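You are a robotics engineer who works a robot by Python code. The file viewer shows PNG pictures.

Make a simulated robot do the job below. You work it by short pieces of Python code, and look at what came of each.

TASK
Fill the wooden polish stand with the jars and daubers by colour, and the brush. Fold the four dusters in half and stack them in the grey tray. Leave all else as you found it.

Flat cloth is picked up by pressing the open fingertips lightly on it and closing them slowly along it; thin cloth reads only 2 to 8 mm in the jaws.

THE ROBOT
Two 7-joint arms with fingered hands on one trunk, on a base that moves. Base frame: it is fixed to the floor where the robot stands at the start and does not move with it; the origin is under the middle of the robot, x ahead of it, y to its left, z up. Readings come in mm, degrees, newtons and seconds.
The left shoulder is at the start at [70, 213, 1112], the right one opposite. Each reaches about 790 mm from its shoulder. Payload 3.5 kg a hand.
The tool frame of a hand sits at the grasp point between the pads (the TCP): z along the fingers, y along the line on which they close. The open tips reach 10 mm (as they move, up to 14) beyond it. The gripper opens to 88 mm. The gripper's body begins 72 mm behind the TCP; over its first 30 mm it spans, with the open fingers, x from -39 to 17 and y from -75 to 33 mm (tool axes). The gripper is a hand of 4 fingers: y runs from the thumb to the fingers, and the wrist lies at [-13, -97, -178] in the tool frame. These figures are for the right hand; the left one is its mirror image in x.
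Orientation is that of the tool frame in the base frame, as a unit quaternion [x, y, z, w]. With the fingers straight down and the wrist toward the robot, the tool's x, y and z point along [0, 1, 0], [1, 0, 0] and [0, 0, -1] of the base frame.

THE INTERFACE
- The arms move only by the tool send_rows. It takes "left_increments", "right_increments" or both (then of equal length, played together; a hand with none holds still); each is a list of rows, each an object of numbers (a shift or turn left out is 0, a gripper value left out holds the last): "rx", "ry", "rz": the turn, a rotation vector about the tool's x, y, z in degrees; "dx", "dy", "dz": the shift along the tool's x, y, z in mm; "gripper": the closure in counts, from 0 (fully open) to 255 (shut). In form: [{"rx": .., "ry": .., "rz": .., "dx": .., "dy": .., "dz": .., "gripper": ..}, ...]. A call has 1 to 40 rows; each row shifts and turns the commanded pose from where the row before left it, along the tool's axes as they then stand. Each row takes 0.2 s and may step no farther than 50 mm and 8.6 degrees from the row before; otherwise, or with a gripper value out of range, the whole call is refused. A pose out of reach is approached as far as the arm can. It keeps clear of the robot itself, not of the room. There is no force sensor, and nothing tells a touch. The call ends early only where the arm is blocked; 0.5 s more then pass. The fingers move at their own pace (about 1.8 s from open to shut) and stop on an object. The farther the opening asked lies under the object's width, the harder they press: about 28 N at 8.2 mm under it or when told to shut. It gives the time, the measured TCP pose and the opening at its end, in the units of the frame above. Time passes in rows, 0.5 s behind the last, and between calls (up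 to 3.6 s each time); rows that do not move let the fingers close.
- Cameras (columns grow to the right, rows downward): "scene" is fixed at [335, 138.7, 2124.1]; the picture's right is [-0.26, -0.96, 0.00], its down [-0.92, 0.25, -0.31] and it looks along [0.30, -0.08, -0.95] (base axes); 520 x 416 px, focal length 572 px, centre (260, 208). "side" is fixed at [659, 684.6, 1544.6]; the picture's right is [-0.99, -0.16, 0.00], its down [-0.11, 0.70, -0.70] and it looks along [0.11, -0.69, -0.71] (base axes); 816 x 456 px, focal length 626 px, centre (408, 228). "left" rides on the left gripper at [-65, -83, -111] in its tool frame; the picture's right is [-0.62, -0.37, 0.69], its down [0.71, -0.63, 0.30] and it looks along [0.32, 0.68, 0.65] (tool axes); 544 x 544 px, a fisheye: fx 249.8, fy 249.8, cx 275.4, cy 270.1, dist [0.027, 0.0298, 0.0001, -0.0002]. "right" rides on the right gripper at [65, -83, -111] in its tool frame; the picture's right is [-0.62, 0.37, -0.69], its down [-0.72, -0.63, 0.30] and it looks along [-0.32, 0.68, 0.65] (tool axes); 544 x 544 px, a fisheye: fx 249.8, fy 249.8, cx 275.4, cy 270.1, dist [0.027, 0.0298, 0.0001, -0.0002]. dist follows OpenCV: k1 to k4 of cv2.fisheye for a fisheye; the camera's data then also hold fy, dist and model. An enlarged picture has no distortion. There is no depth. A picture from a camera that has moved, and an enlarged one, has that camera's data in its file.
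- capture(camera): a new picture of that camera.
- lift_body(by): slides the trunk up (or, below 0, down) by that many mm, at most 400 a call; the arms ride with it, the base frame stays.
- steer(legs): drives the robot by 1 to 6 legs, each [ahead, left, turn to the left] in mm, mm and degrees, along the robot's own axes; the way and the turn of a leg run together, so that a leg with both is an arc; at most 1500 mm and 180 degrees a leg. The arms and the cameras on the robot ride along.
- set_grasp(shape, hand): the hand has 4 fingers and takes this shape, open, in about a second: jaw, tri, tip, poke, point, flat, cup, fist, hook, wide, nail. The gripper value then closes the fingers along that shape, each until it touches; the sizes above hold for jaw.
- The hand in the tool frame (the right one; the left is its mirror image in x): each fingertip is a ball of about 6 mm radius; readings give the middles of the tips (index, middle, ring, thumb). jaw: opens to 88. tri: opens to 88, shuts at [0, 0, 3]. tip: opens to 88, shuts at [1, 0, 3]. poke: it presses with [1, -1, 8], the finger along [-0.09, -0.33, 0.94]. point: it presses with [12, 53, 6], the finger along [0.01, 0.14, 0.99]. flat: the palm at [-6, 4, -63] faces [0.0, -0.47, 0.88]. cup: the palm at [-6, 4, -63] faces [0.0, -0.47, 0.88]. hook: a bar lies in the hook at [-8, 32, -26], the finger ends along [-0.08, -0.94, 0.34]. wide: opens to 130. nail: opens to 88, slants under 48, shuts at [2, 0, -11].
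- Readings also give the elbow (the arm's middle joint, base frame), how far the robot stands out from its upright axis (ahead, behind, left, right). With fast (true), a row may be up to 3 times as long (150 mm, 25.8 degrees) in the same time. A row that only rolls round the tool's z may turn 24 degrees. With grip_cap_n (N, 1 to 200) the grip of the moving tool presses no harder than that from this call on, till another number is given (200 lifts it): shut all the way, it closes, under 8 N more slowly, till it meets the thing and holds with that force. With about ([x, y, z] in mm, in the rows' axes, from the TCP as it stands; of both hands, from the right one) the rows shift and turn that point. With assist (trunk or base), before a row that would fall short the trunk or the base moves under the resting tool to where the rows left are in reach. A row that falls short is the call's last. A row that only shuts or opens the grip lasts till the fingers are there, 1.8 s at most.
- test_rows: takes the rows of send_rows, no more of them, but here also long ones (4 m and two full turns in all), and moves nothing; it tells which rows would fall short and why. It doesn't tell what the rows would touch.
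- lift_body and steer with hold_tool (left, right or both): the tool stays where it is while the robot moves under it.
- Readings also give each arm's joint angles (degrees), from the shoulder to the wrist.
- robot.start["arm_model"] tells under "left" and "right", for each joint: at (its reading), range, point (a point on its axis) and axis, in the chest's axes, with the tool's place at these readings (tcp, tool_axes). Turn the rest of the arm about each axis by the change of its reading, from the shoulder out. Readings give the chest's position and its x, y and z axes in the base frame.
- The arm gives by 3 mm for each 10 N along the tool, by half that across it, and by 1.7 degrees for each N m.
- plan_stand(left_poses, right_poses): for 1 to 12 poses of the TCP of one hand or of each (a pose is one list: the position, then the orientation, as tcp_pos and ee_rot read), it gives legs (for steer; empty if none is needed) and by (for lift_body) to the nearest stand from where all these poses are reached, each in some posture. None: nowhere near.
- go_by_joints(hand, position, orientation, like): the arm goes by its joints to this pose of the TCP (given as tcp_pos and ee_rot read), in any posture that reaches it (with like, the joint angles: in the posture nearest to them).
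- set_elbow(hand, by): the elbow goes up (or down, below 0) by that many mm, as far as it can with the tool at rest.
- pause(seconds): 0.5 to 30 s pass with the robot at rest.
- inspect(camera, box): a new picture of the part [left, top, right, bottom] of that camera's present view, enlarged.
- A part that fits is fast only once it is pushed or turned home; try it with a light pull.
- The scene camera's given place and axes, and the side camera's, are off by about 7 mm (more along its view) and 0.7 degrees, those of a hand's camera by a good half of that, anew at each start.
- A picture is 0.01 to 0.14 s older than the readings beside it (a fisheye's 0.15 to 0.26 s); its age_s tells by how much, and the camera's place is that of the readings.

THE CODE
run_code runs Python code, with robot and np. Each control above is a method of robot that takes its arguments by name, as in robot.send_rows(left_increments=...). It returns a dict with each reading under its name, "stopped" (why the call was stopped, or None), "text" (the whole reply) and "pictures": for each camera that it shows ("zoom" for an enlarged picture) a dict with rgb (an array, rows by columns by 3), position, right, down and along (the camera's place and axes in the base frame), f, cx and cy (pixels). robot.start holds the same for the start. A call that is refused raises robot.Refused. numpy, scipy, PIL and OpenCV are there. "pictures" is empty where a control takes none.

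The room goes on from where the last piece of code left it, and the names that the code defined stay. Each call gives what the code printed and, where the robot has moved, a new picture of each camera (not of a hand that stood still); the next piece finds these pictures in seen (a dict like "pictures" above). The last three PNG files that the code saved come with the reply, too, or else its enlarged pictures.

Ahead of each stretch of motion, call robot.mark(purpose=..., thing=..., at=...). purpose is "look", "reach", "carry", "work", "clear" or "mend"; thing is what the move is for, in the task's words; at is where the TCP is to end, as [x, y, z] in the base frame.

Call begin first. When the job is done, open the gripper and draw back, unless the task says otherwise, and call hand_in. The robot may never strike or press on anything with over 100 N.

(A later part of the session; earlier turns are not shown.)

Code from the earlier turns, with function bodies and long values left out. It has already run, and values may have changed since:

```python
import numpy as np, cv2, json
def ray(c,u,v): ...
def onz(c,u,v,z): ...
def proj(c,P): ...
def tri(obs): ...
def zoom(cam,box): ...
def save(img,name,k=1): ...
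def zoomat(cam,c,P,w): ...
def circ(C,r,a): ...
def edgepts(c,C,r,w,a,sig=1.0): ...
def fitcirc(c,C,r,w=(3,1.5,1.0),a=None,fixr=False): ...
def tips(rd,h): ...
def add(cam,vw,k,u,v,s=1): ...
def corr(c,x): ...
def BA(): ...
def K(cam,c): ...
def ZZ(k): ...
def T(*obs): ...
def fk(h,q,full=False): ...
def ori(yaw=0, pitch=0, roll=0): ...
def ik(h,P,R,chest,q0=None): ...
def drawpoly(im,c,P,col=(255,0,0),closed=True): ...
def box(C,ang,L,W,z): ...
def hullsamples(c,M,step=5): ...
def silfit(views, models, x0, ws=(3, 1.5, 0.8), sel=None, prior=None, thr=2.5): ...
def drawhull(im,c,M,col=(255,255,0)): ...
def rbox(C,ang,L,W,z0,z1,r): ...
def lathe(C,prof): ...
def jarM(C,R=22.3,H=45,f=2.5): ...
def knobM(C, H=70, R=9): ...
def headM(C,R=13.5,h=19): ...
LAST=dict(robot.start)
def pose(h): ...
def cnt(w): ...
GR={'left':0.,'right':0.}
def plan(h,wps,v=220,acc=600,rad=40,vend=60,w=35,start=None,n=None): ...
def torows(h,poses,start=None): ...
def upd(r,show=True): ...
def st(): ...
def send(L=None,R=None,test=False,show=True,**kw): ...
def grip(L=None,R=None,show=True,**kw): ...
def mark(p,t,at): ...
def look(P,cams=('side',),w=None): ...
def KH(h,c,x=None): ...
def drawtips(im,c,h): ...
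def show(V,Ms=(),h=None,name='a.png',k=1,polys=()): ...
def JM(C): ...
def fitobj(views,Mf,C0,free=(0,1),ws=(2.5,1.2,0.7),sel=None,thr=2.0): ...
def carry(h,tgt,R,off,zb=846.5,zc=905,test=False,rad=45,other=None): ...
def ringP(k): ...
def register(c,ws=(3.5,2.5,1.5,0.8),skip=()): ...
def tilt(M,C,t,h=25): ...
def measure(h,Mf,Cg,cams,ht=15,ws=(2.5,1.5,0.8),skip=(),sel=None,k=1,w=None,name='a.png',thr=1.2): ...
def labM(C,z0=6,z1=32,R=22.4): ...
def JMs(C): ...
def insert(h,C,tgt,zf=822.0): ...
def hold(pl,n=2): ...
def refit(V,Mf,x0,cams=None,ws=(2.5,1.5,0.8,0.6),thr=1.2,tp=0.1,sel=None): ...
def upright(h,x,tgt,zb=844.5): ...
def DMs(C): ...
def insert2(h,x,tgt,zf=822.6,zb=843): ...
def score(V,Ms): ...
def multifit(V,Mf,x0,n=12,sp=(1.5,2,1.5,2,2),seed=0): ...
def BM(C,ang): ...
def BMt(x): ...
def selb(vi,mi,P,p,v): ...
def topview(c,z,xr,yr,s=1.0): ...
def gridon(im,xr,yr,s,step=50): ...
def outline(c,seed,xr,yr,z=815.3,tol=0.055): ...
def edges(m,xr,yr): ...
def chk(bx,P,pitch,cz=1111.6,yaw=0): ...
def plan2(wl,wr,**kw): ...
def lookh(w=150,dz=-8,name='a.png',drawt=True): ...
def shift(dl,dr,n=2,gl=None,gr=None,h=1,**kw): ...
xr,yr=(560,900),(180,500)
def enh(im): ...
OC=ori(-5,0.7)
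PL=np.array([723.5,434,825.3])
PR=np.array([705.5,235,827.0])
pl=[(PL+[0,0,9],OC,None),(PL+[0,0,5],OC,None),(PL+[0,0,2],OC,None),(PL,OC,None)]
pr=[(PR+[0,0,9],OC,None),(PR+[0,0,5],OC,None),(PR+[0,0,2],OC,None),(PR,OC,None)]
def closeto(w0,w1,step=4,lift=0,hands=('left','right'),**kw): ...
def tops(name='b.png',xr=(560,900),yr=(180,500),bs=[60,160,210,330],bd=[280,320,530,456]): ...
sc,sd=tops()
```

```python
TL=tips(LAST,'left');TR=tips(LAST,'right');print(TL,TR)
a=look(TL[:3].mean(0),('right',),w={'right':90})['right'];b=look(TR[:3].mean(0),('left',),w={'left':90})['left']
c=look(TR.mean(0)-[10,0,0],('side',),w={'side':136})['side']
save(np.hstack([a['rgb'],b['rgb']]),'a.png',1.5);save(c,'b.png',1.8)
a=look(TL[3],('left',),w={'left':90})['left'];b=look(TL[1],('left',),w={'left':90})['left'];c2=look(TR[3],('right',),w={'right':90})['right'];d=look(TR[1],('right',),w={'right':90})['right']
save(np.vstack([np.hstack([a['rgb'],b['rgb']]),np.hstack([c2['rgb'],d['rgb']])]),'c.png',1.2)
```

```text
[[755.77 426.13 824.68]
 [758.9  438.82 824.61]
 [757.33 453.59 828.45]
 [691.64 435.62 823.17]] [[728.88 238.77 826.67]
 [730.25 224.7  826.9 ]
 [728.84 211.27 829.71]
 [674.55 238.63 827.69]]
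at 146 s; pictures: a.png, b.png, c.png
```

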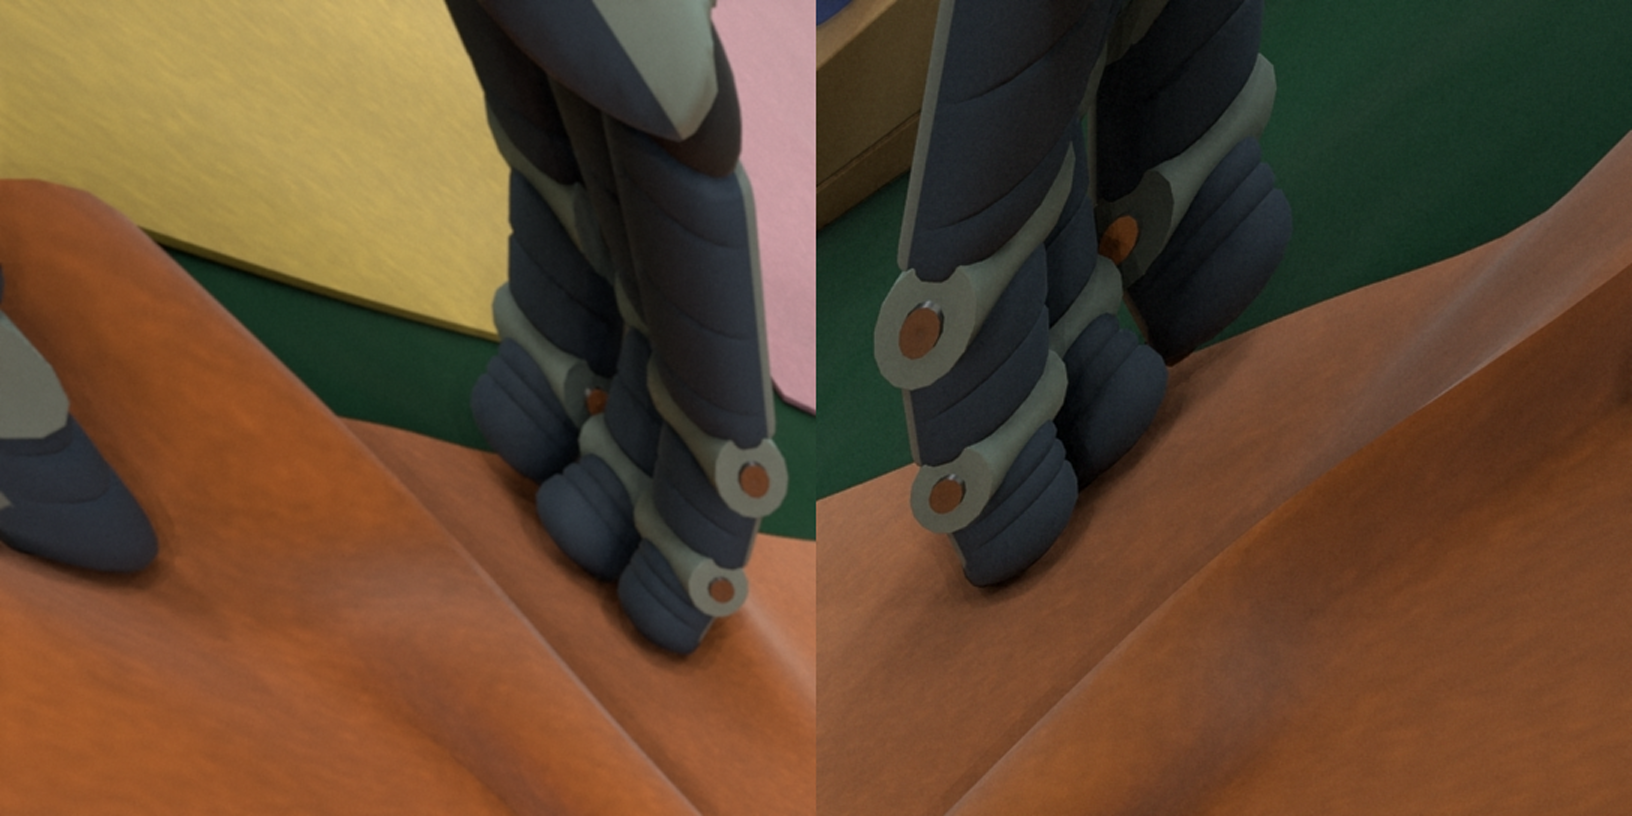

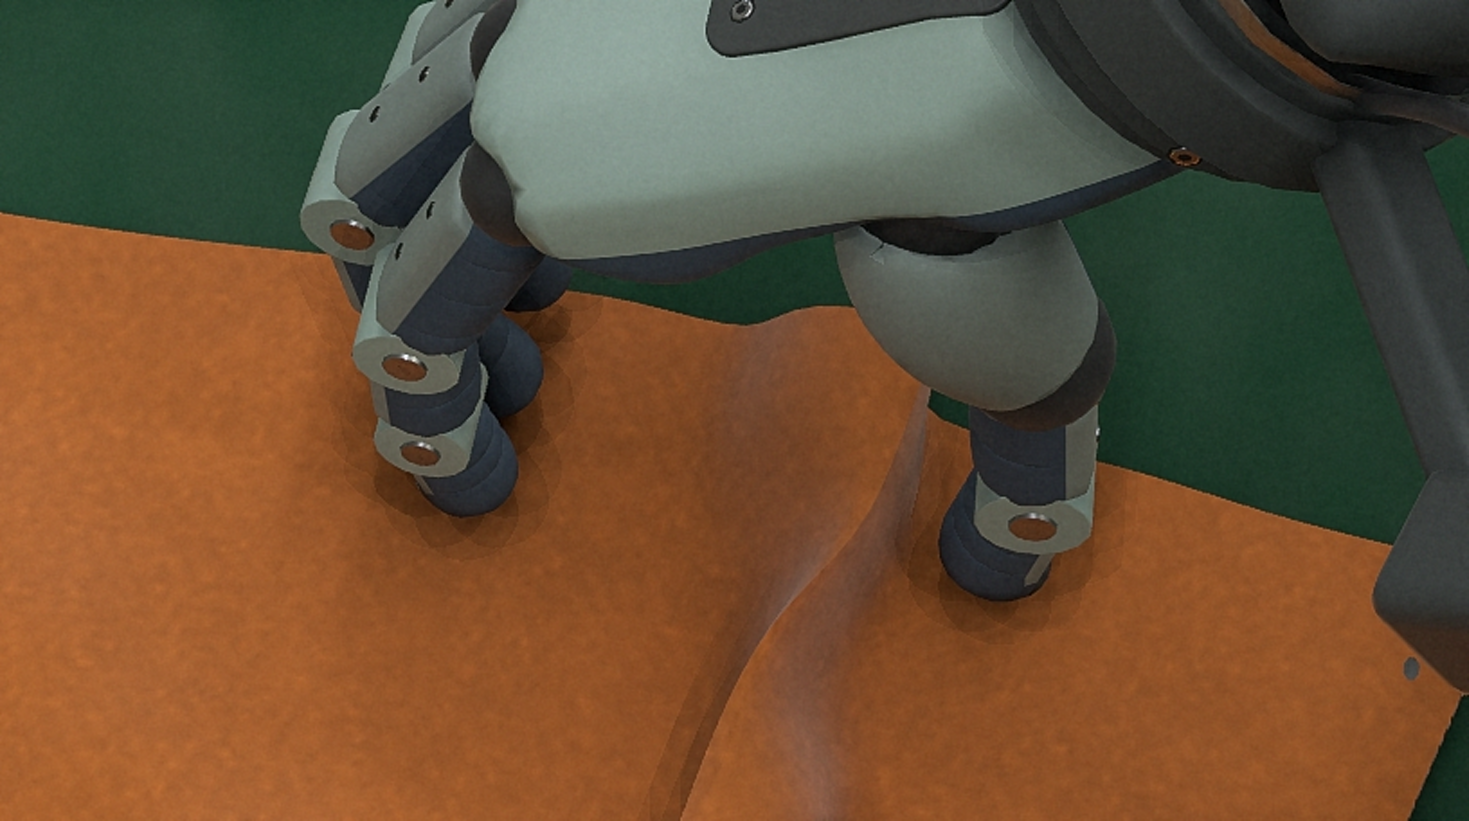

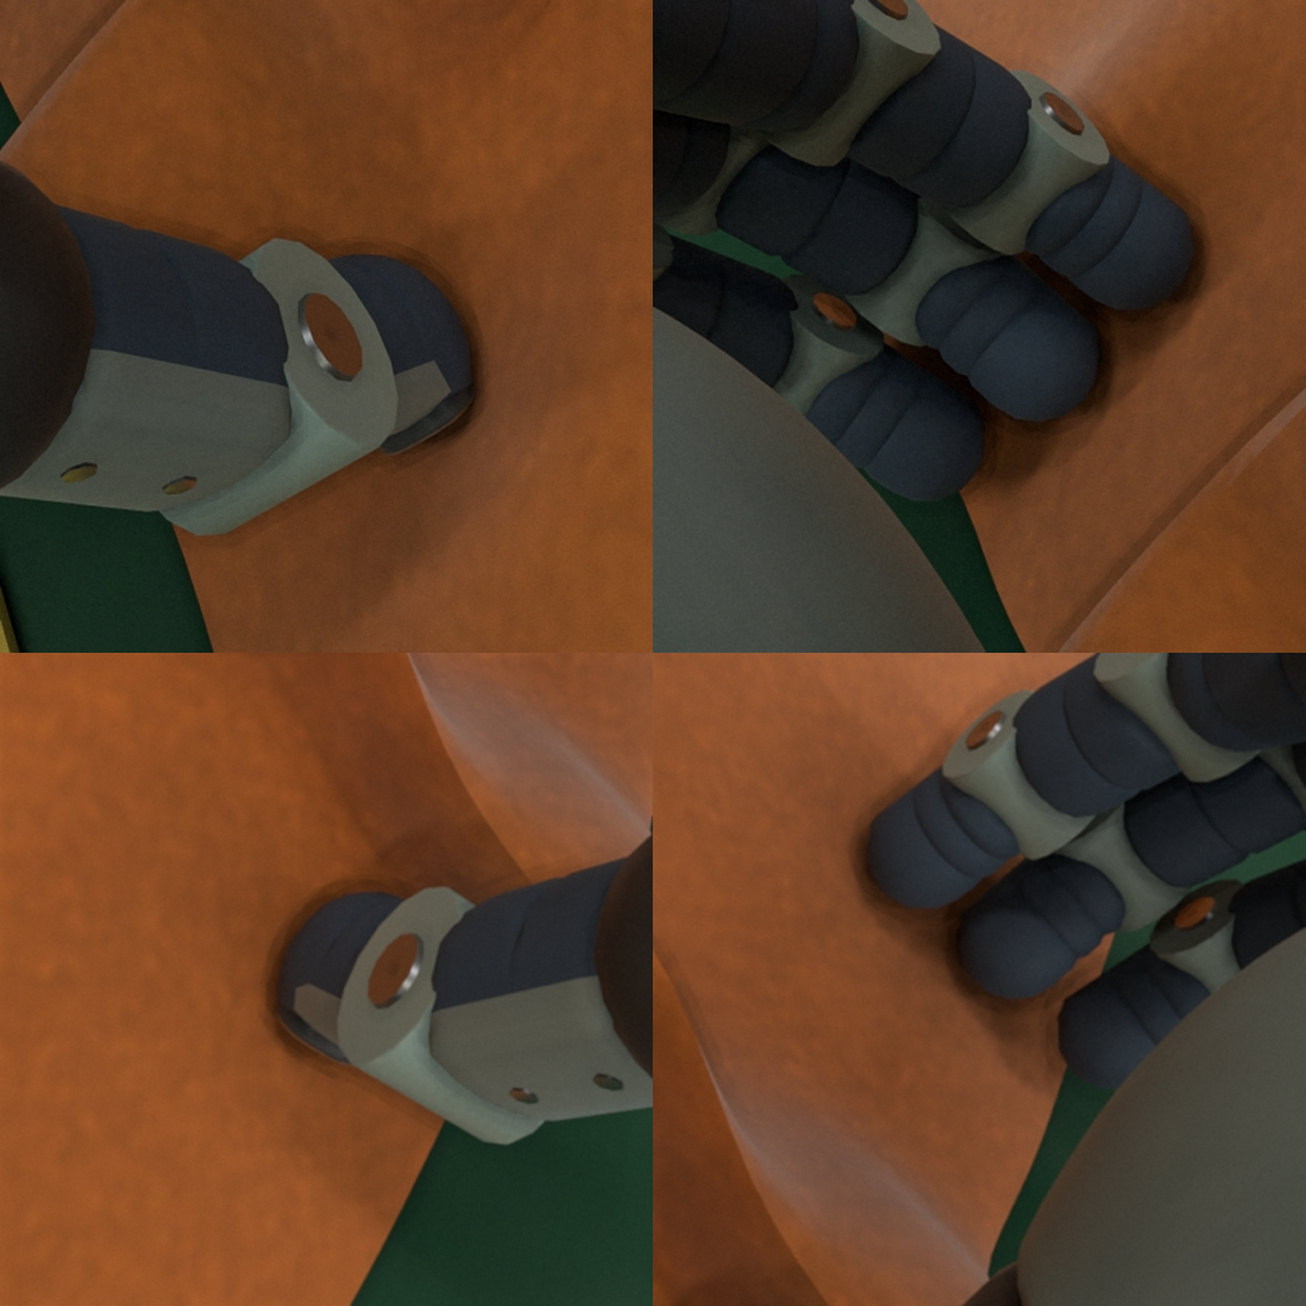

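```python
mark('mend','orange duster',pose('left')[0]+[-36,3,0])
r=shift([-36,3,0],[-30,2.5,0],n=8)
V=lookh(w=260,drawt=False);sc,sd=tops()
```

```text
left [689.8 436.7 827.9] yaw/pitch/roll [-4.62  0.82 -0.13] w 54.1 q [124   8  37 131  43  36  15]
right [678.4 238.1 829.8] yaw/pitch/roll [-4.94  0.89 -0.04] w 49.9 q [132 -10  30 133  39  31  39]
t 148.6 base [264.0, 339.9, -0.3] chest [265.6, 339.0, 1112.7]
left rows 9 err [ 0.4  0.3 -0.1]
right rows 9 err [ 3.9 -0.2  0.1]
at 149 s; pictures: scene, right, left, side, a.png, b.png
```

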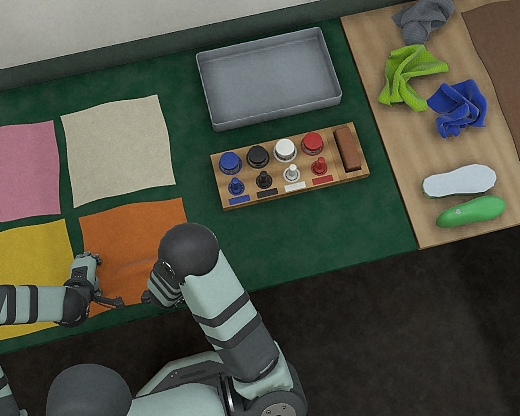

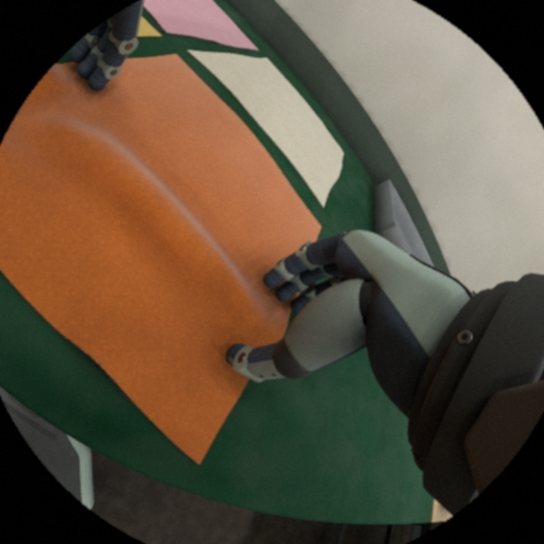

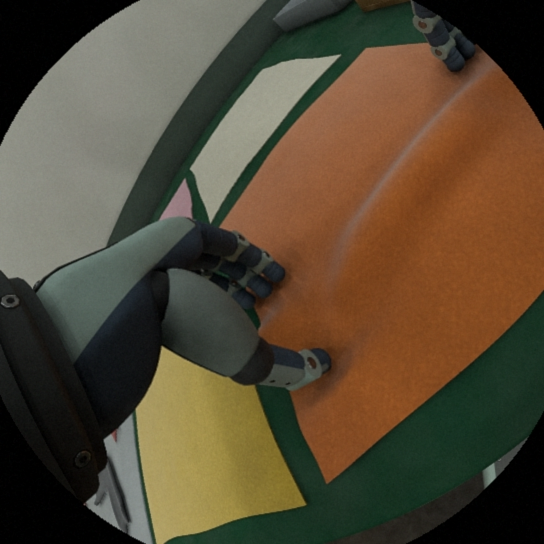

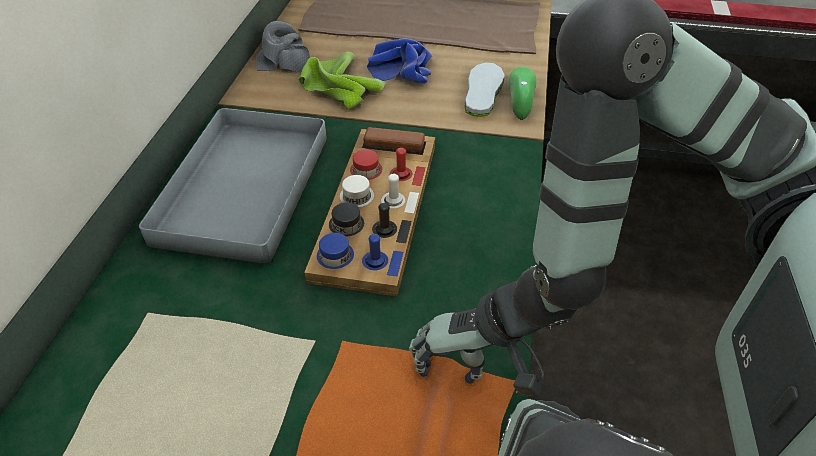

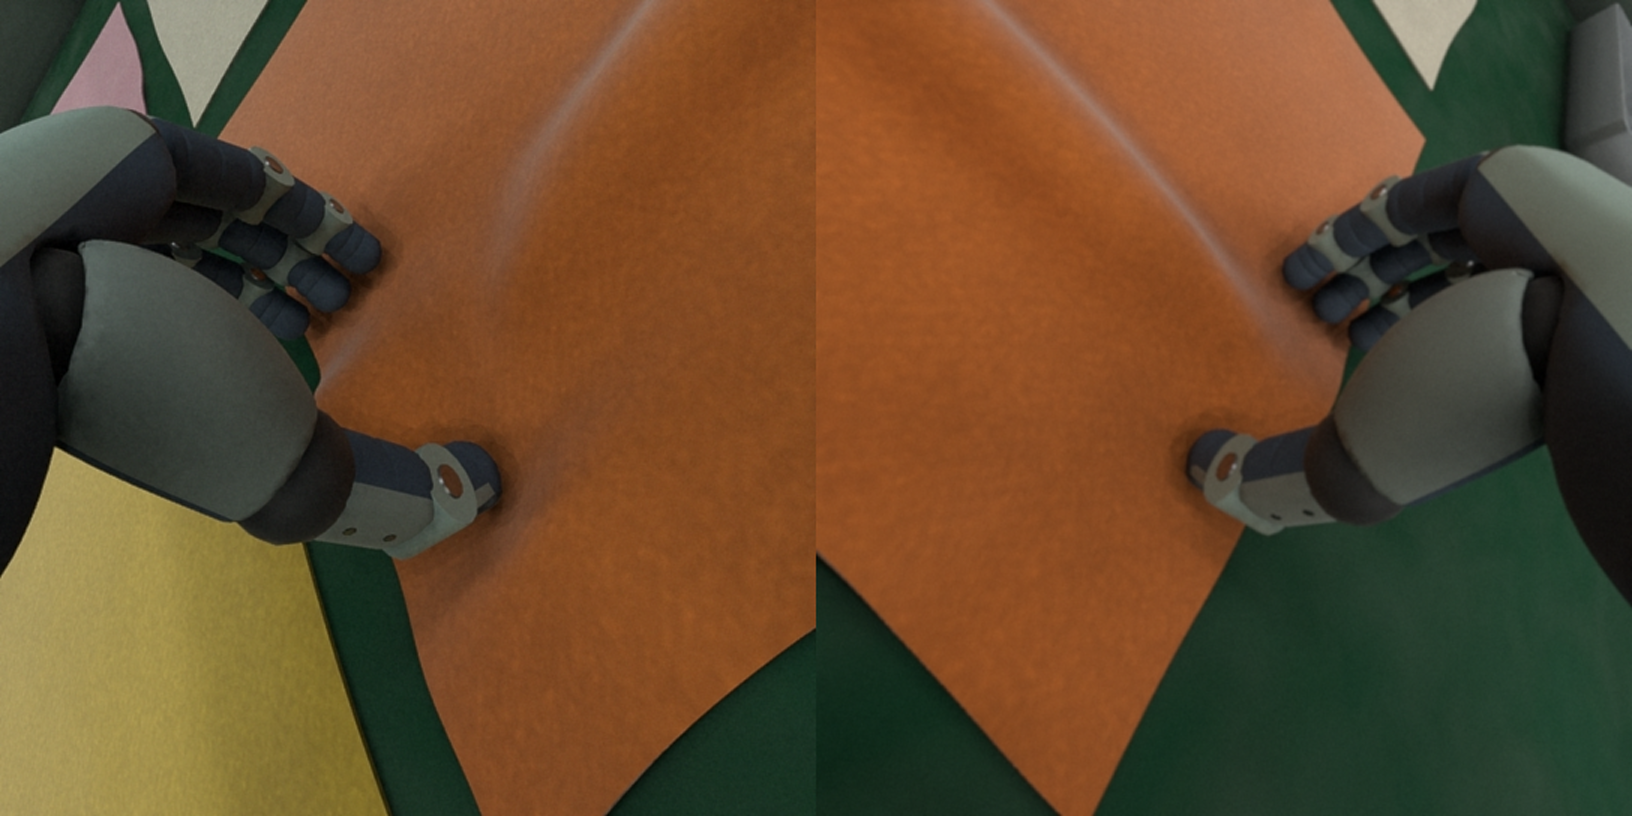

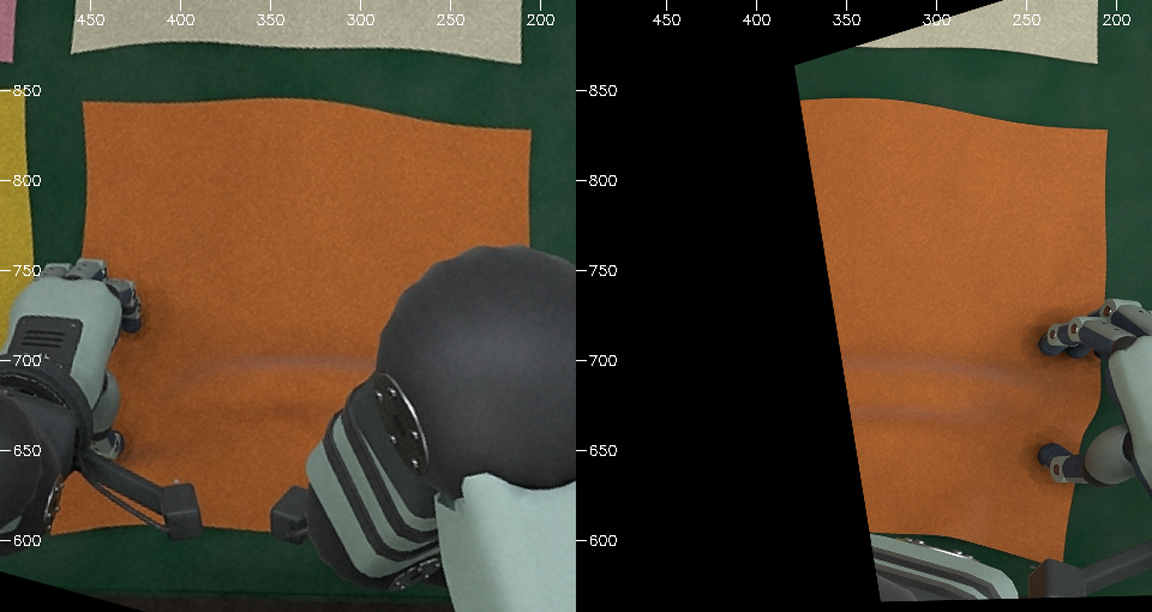

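```python
def path2(dl,dr,gs=None,h=1,**kw):
    out={}
    for hh,ds in(('left',dl),('right',dr)):
        P,R=pose(hh);out[hh[0].upper()]=hold([(P+np.array(d),R,None if gs is None else cnt(gs[i])) for i,d in enumerate(ds)],h)
    return send(**out,**kw)
dl=np.array([40.3,-2.5,0]);dr=np.array([41,-2.5,0])   # right: its aim lies 3.9 behind the reading
fz=[(0,4),(0.1,5.3),(0.35,5.3),(0.65,5.3),(0.9,5.3),(1,3.5),(1,0.5)]
mark('work','orange duster',pose('left')[0]+dl)
r=path2([dl*f+[0,0,z] for f,z in fz],[dr*f+[0,0,z] for f,z in fz])
V=lookh(w=260,drawt=False);sc,sd=tops();print(tips(LAST,'left'),tips(LAST,'right'))
```

```text
left [728.1 433.8 827.8] yaw/pitch/roll [-4.78  0.73 -0.05] w 48.4 q [123  10  36 123  38  31   6]
right [716.2 235.6 829.5] yaw/pitch/roll [-4.94  0.49 -0.14] w 49.7 q [130  -6  28 125  34  27  28]
t 150.8 base [264.0, 339.9, -0.3] chest [264.2, 339.1, 1112.7]
left rows 8 err [-2.  -0.4 -0.6]
right rows 8 err [-3.2  0.  -0.8]
[[758.44 426.44 824.4 ]
 [758.69 440.47 825.67]
 [760.08 453.9  828.17]
 [697.61 436.05 825.31]] [[746.4  238.6  826.24]
 [746.26 224.26 826.39]
 [744.04 210.51 829.31]
 [684.47 238.64 826.23]]
at 151 s; pictures: scene, right, left, side, a.png, b.png
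```

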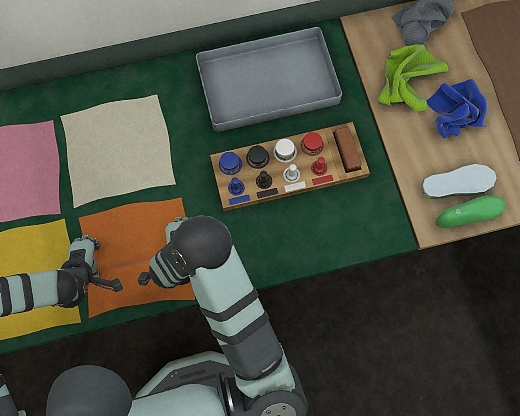

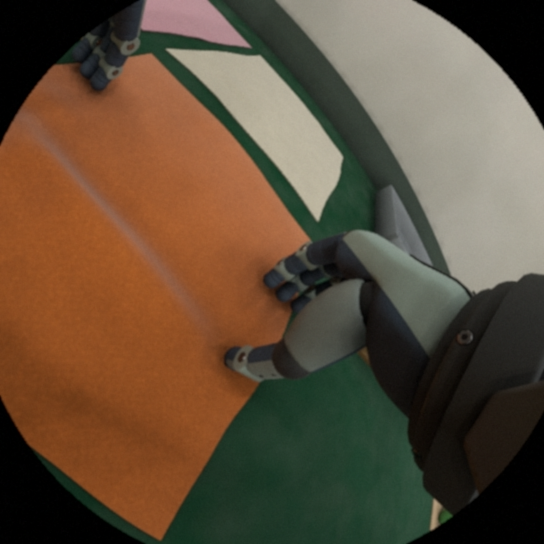

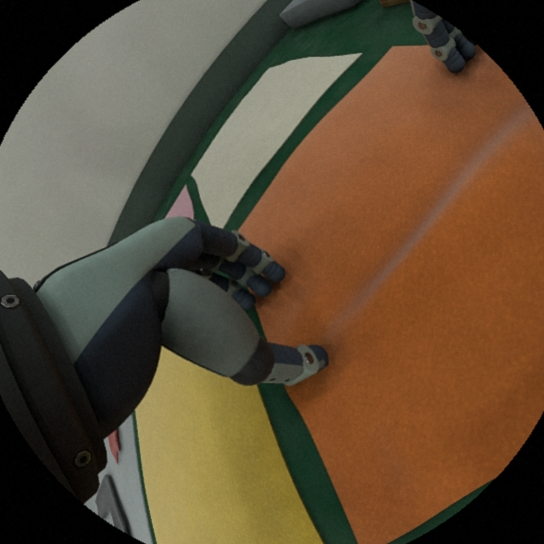

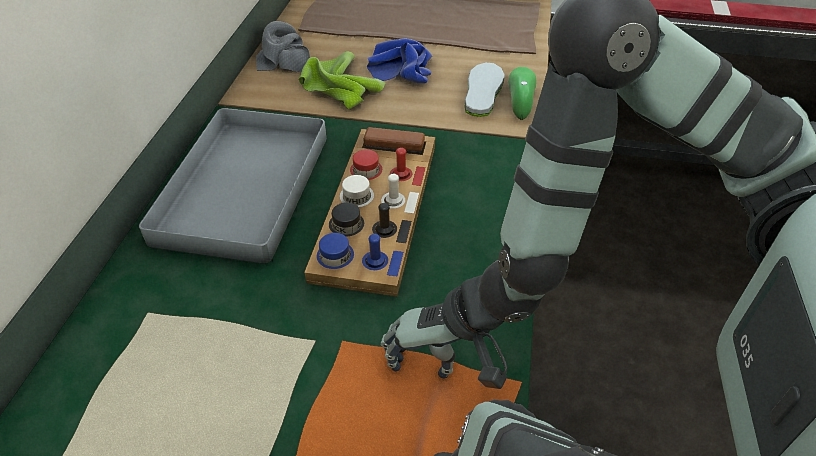

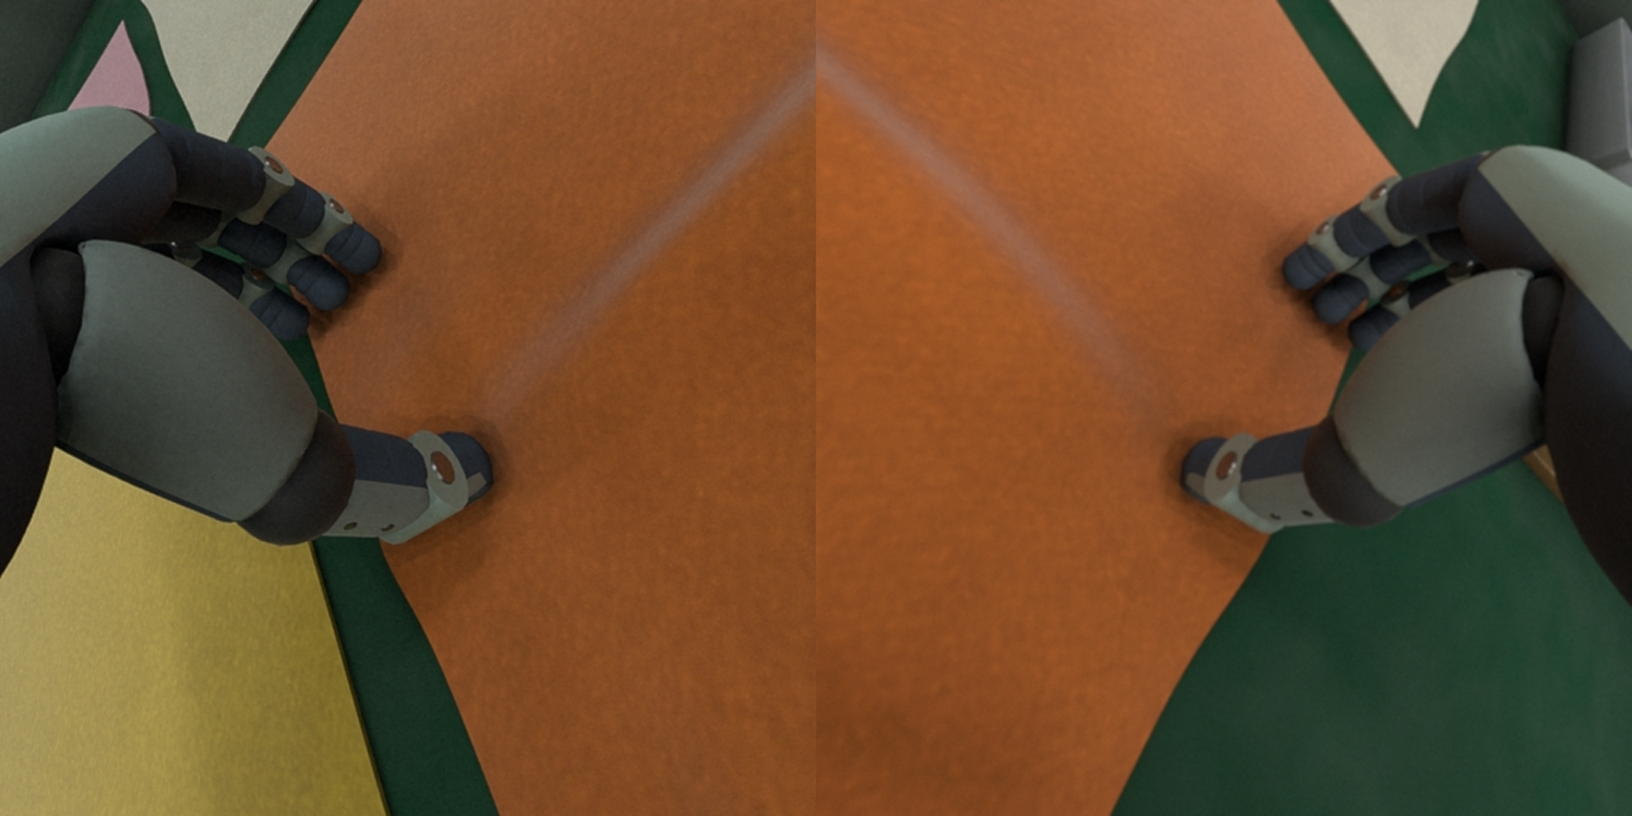

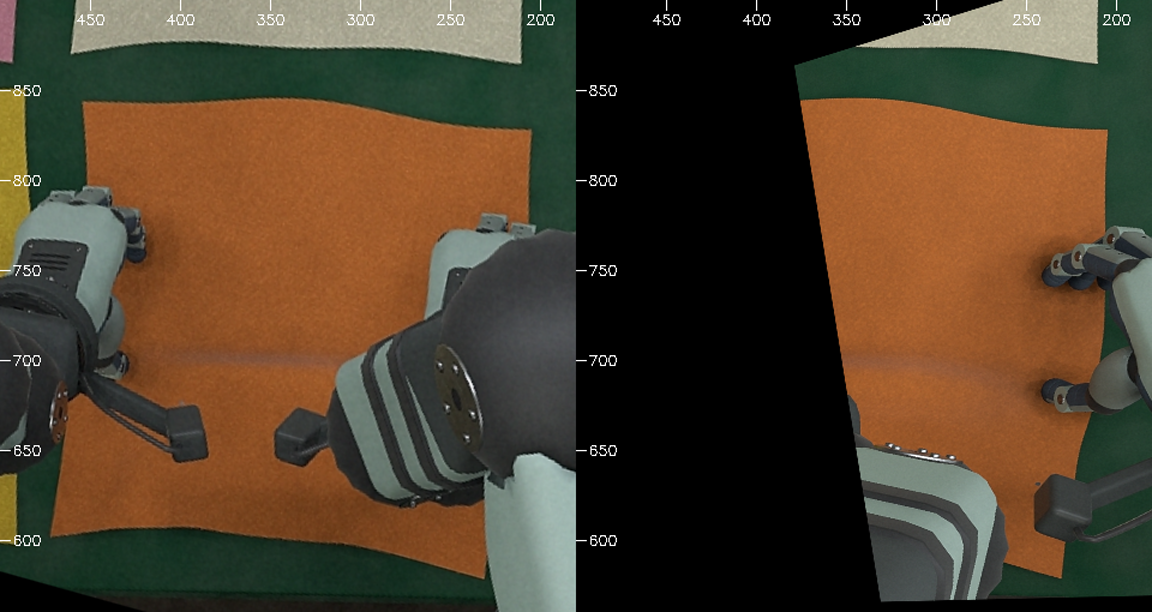

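```python
n=5
r=path2([np.array([5.,-0.4,0])*(i+1)/n for i in range(n)],[np.array([5.,-0.4,0])*(i+1)/n for i in range(n)],gs=list(np.linspace(48,24,n+1)[1:]))
V=lookh(w=260,drawt=False);sc,sd=tops();print(tips(LAST,'left'),tips(LAST,'right'))
```

```text
left [733.3 433.6 827. ] yaw/pitch/roll [-4.78  0.81  0.03] w 22.1 q [123  10  36 122  38  30   5]
right [721.7 235.  828.6] yaw/pitch/roll [-4.94  0.98 -0.12] w 14.3 q [130  -6  27 124  34  27  28]
t 152.5 base [264.0, 339.9, -0.3] chest [264.8, 338.9, 1112.5]
left rows 6 err [ 0.2  0.2 -0.8]
right rows 6 err [ 0.5 -0.2 -0.9]
[[749.09 427.46 824.13]
 [752.38 440.53 824.37]
 [749.58 454.31 827.42]
 [722.6  433.99 826.45]] [[731.49 238.67 826.45]
 [734.28 224.57 826.65]
 [728.96 210.68 827.31]
 [712.8  235.17 827.55]]
at 152 s; pictures: scene, right, left, side, a.png, b.png
```

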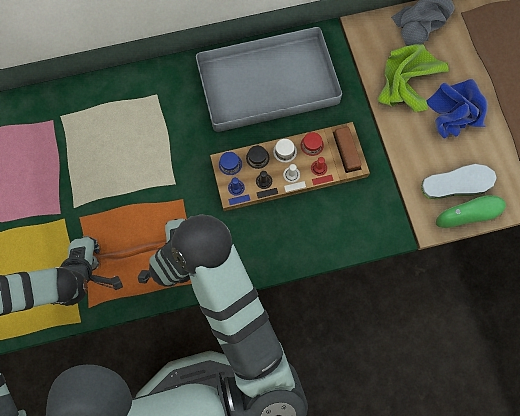

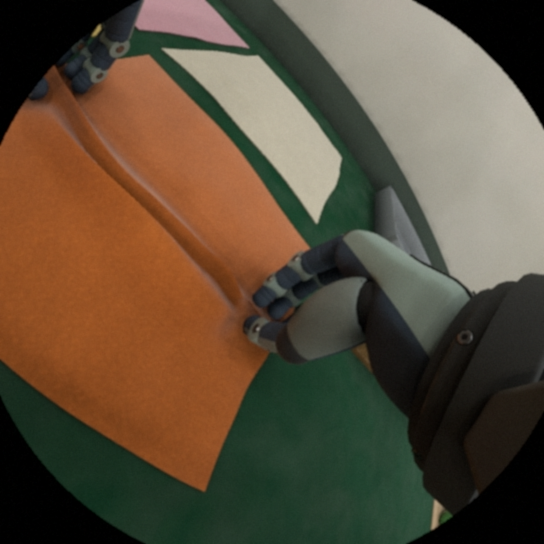

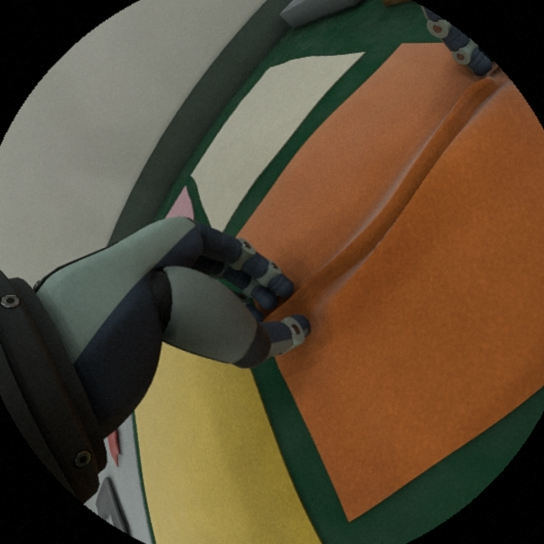

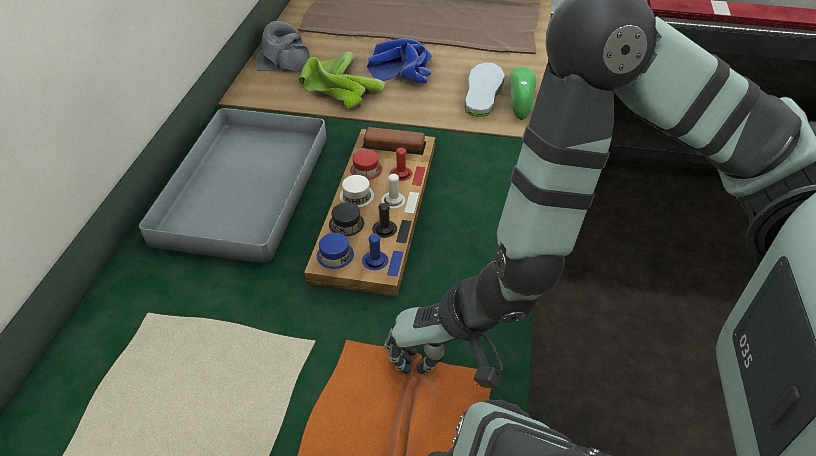

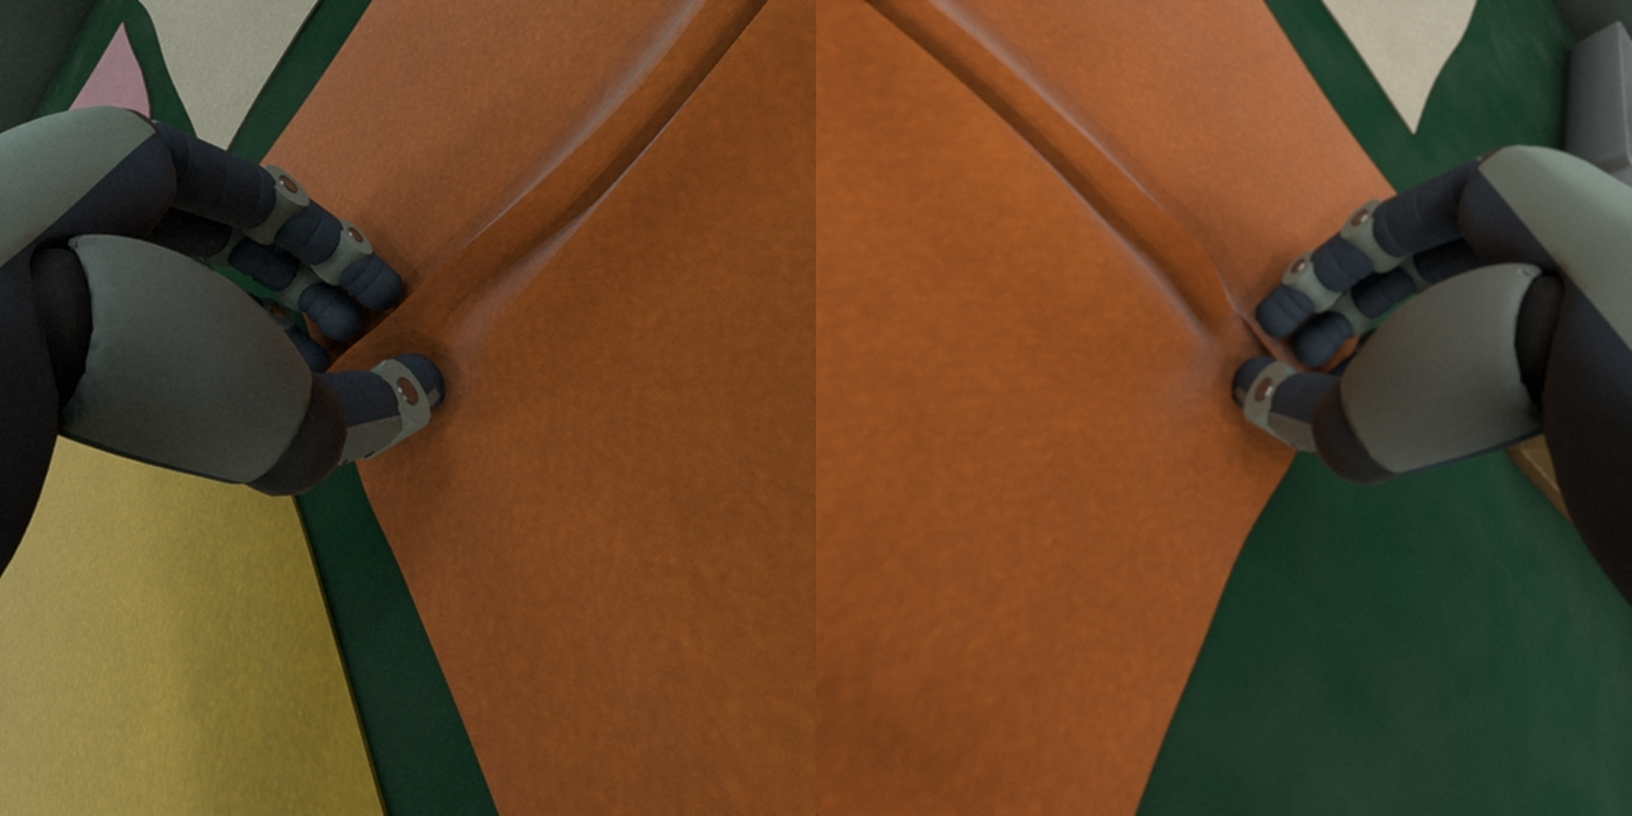

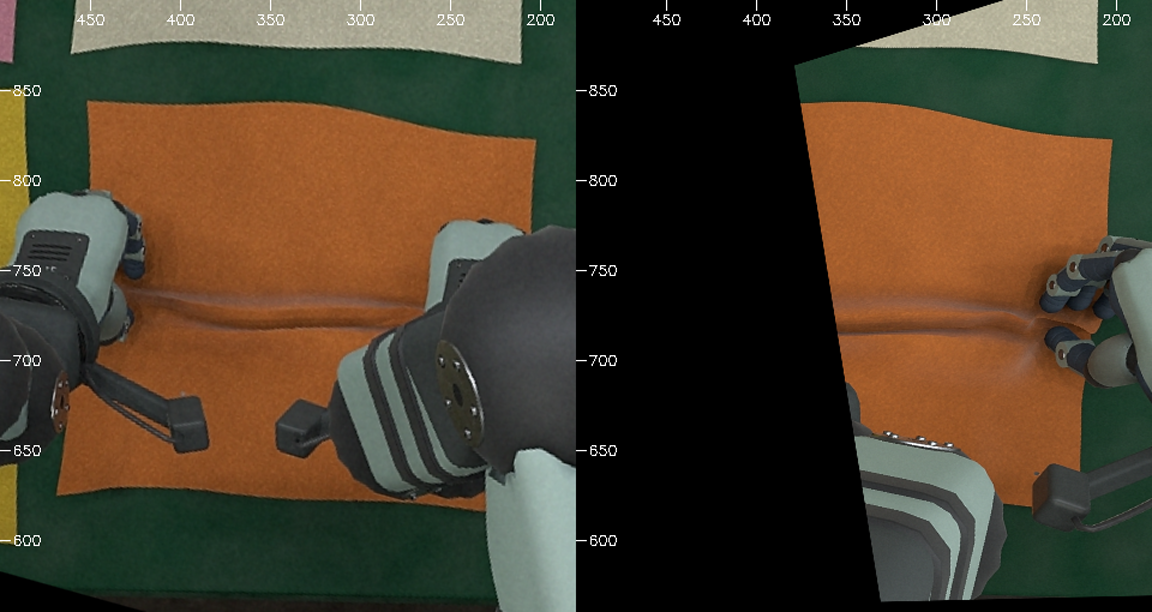

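```python
n=4
r=path2([np.array([2.,0,0])*(i+1)/n for i in range(n)],[np.array([0.,0,0])*(i+1)/n for i in range(n)],gs=[16,10,5,0],h=3)
V=lookh(w=200,drawt=False);sc,sd=tops();print(LAST['left_fingertips'],LAST['right_fingertips'])
```

```text
left [734.4 433.6 827. ] yaw/pitch/roll [-4.78  0.82 -0.13] w 9.4 q [123  10  36 122  38  30   5]
right [722.5 235.7 829.1] yaw/pitch/roll [-5.03  1.14 -0.11] w 10.1 q [130  -6  27 124  34  27  28]
t 154.6 base [264.0, 339.9, -0.3] chest [264.8, 339.0, 1112.5]
left rows 7 err [-0.9  0.   0. ]
right rows 7 err [0.8 0.7 0.5]
[[-4.9, 10.7, 3.3], [9.2, 12.2, 2.2], [22.8, 7.8, 1.8], [-1.2, 0.0, -0.2]] [[7.2, 9.8, 3.0], [-9.5, 10.6, 1.8], [-23.4, 7.0, 0.0], [0.5, -0.8, -1.5]]
at 155 s; pictures: scene, right, left, side, a.png, b.png
```

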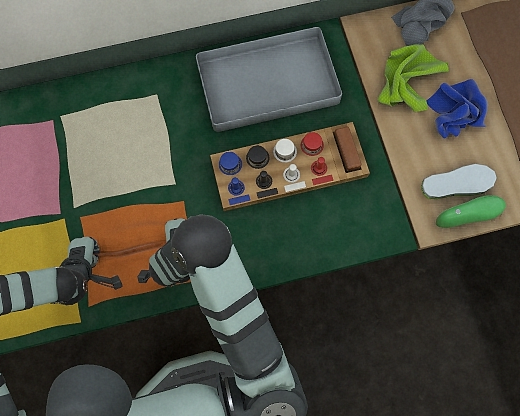

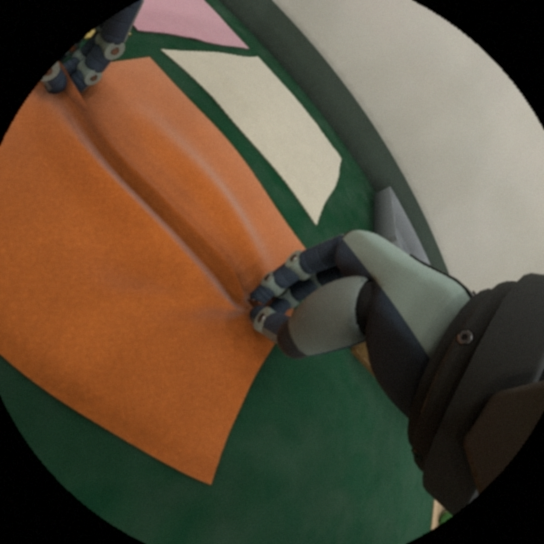

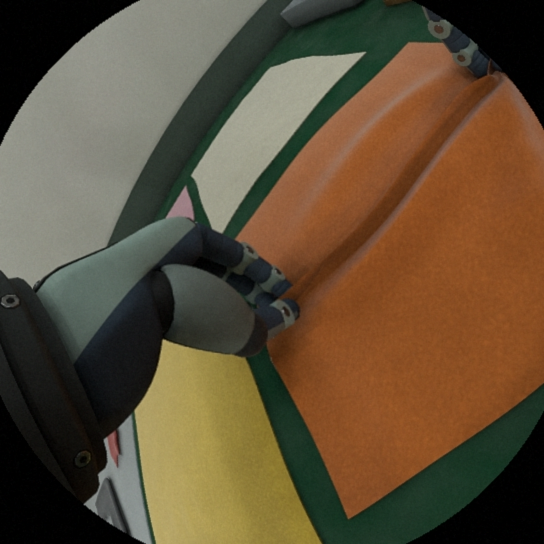

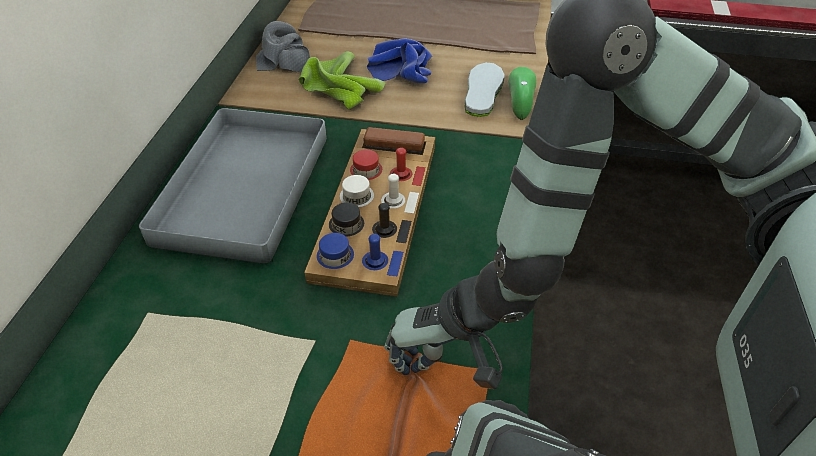

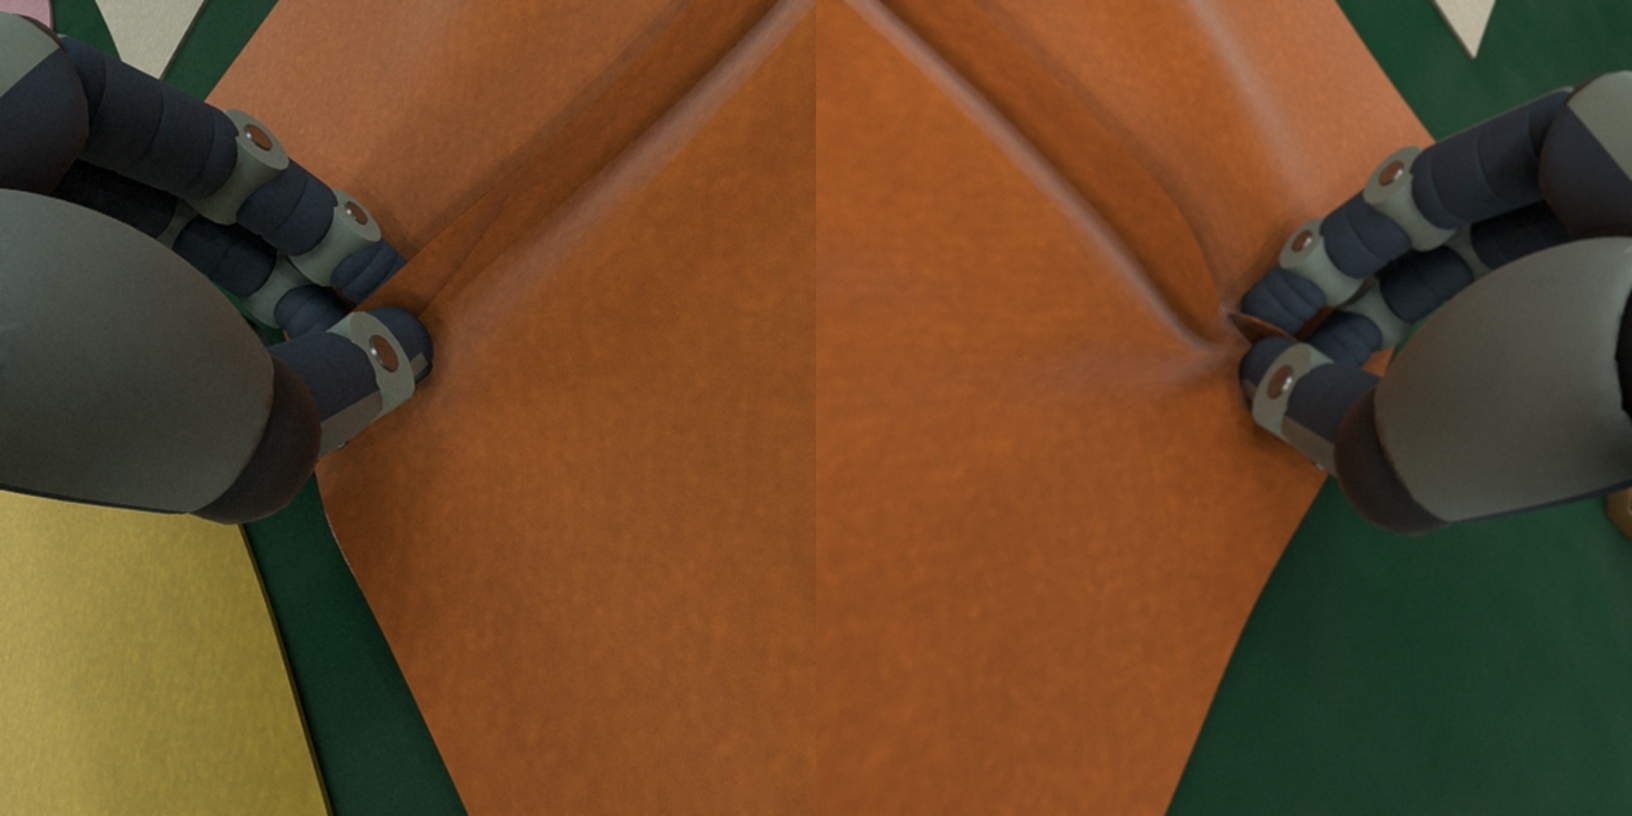

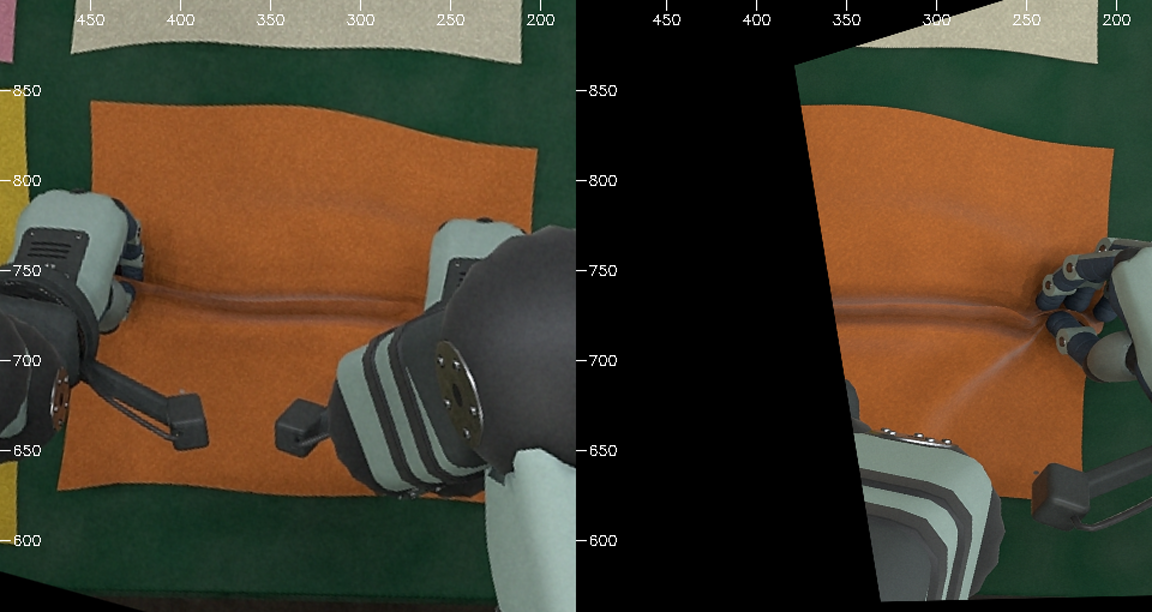

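```python
PL,RL=pose('left');PR,RR_=pose('right')
pl,pr=plan2([(PL+[0,0,150],RL,None)],[(PR+[0,0,148.5],RR_,None)],v=70,acc=120)
mark('work','orange duster',PL+[0,0,150])
r=send(L=hold(pl),R=hold(pr));print(LAST['left_fingertips'],LAST['right_fingertips'])
save(zoom('side',[250,250,600,456]),'a.png',1.3)
```

```text
left [735.5 433.2 976.1] yaw/pitch/roll [-4.78  0.73 -0.05] w 8.6 q [147  18  44 125  44   6   4]
right [722.5 235.3 975.5] yaw/pitch/roll [-4.94  0.73  0.11] w 9.1 q [156   4  34 127  34   2  20]
t 158.4 base [264.0, 339.9, -0.3] chest [265.1, 338.9, 1111.4]
left rows 17 err [ 1.1 -0.4 -0.9]
right rows 17 err [ 0.  -0.4 -2.1]
[[-4.2, 10.7, 3.2], [9.4, 11.0, 1.8], [22.8, 7.8, 1.8], [-1.2, 0.4, -0.7]] [[7.2, 9.8, 3.0], [-8.8, 10.7, 2.6], [-22.7, 5.9, -0.3], [0.9, -2.6, -1.6]]
at 158 s; pictures: scene, right, left, side, a.png
```

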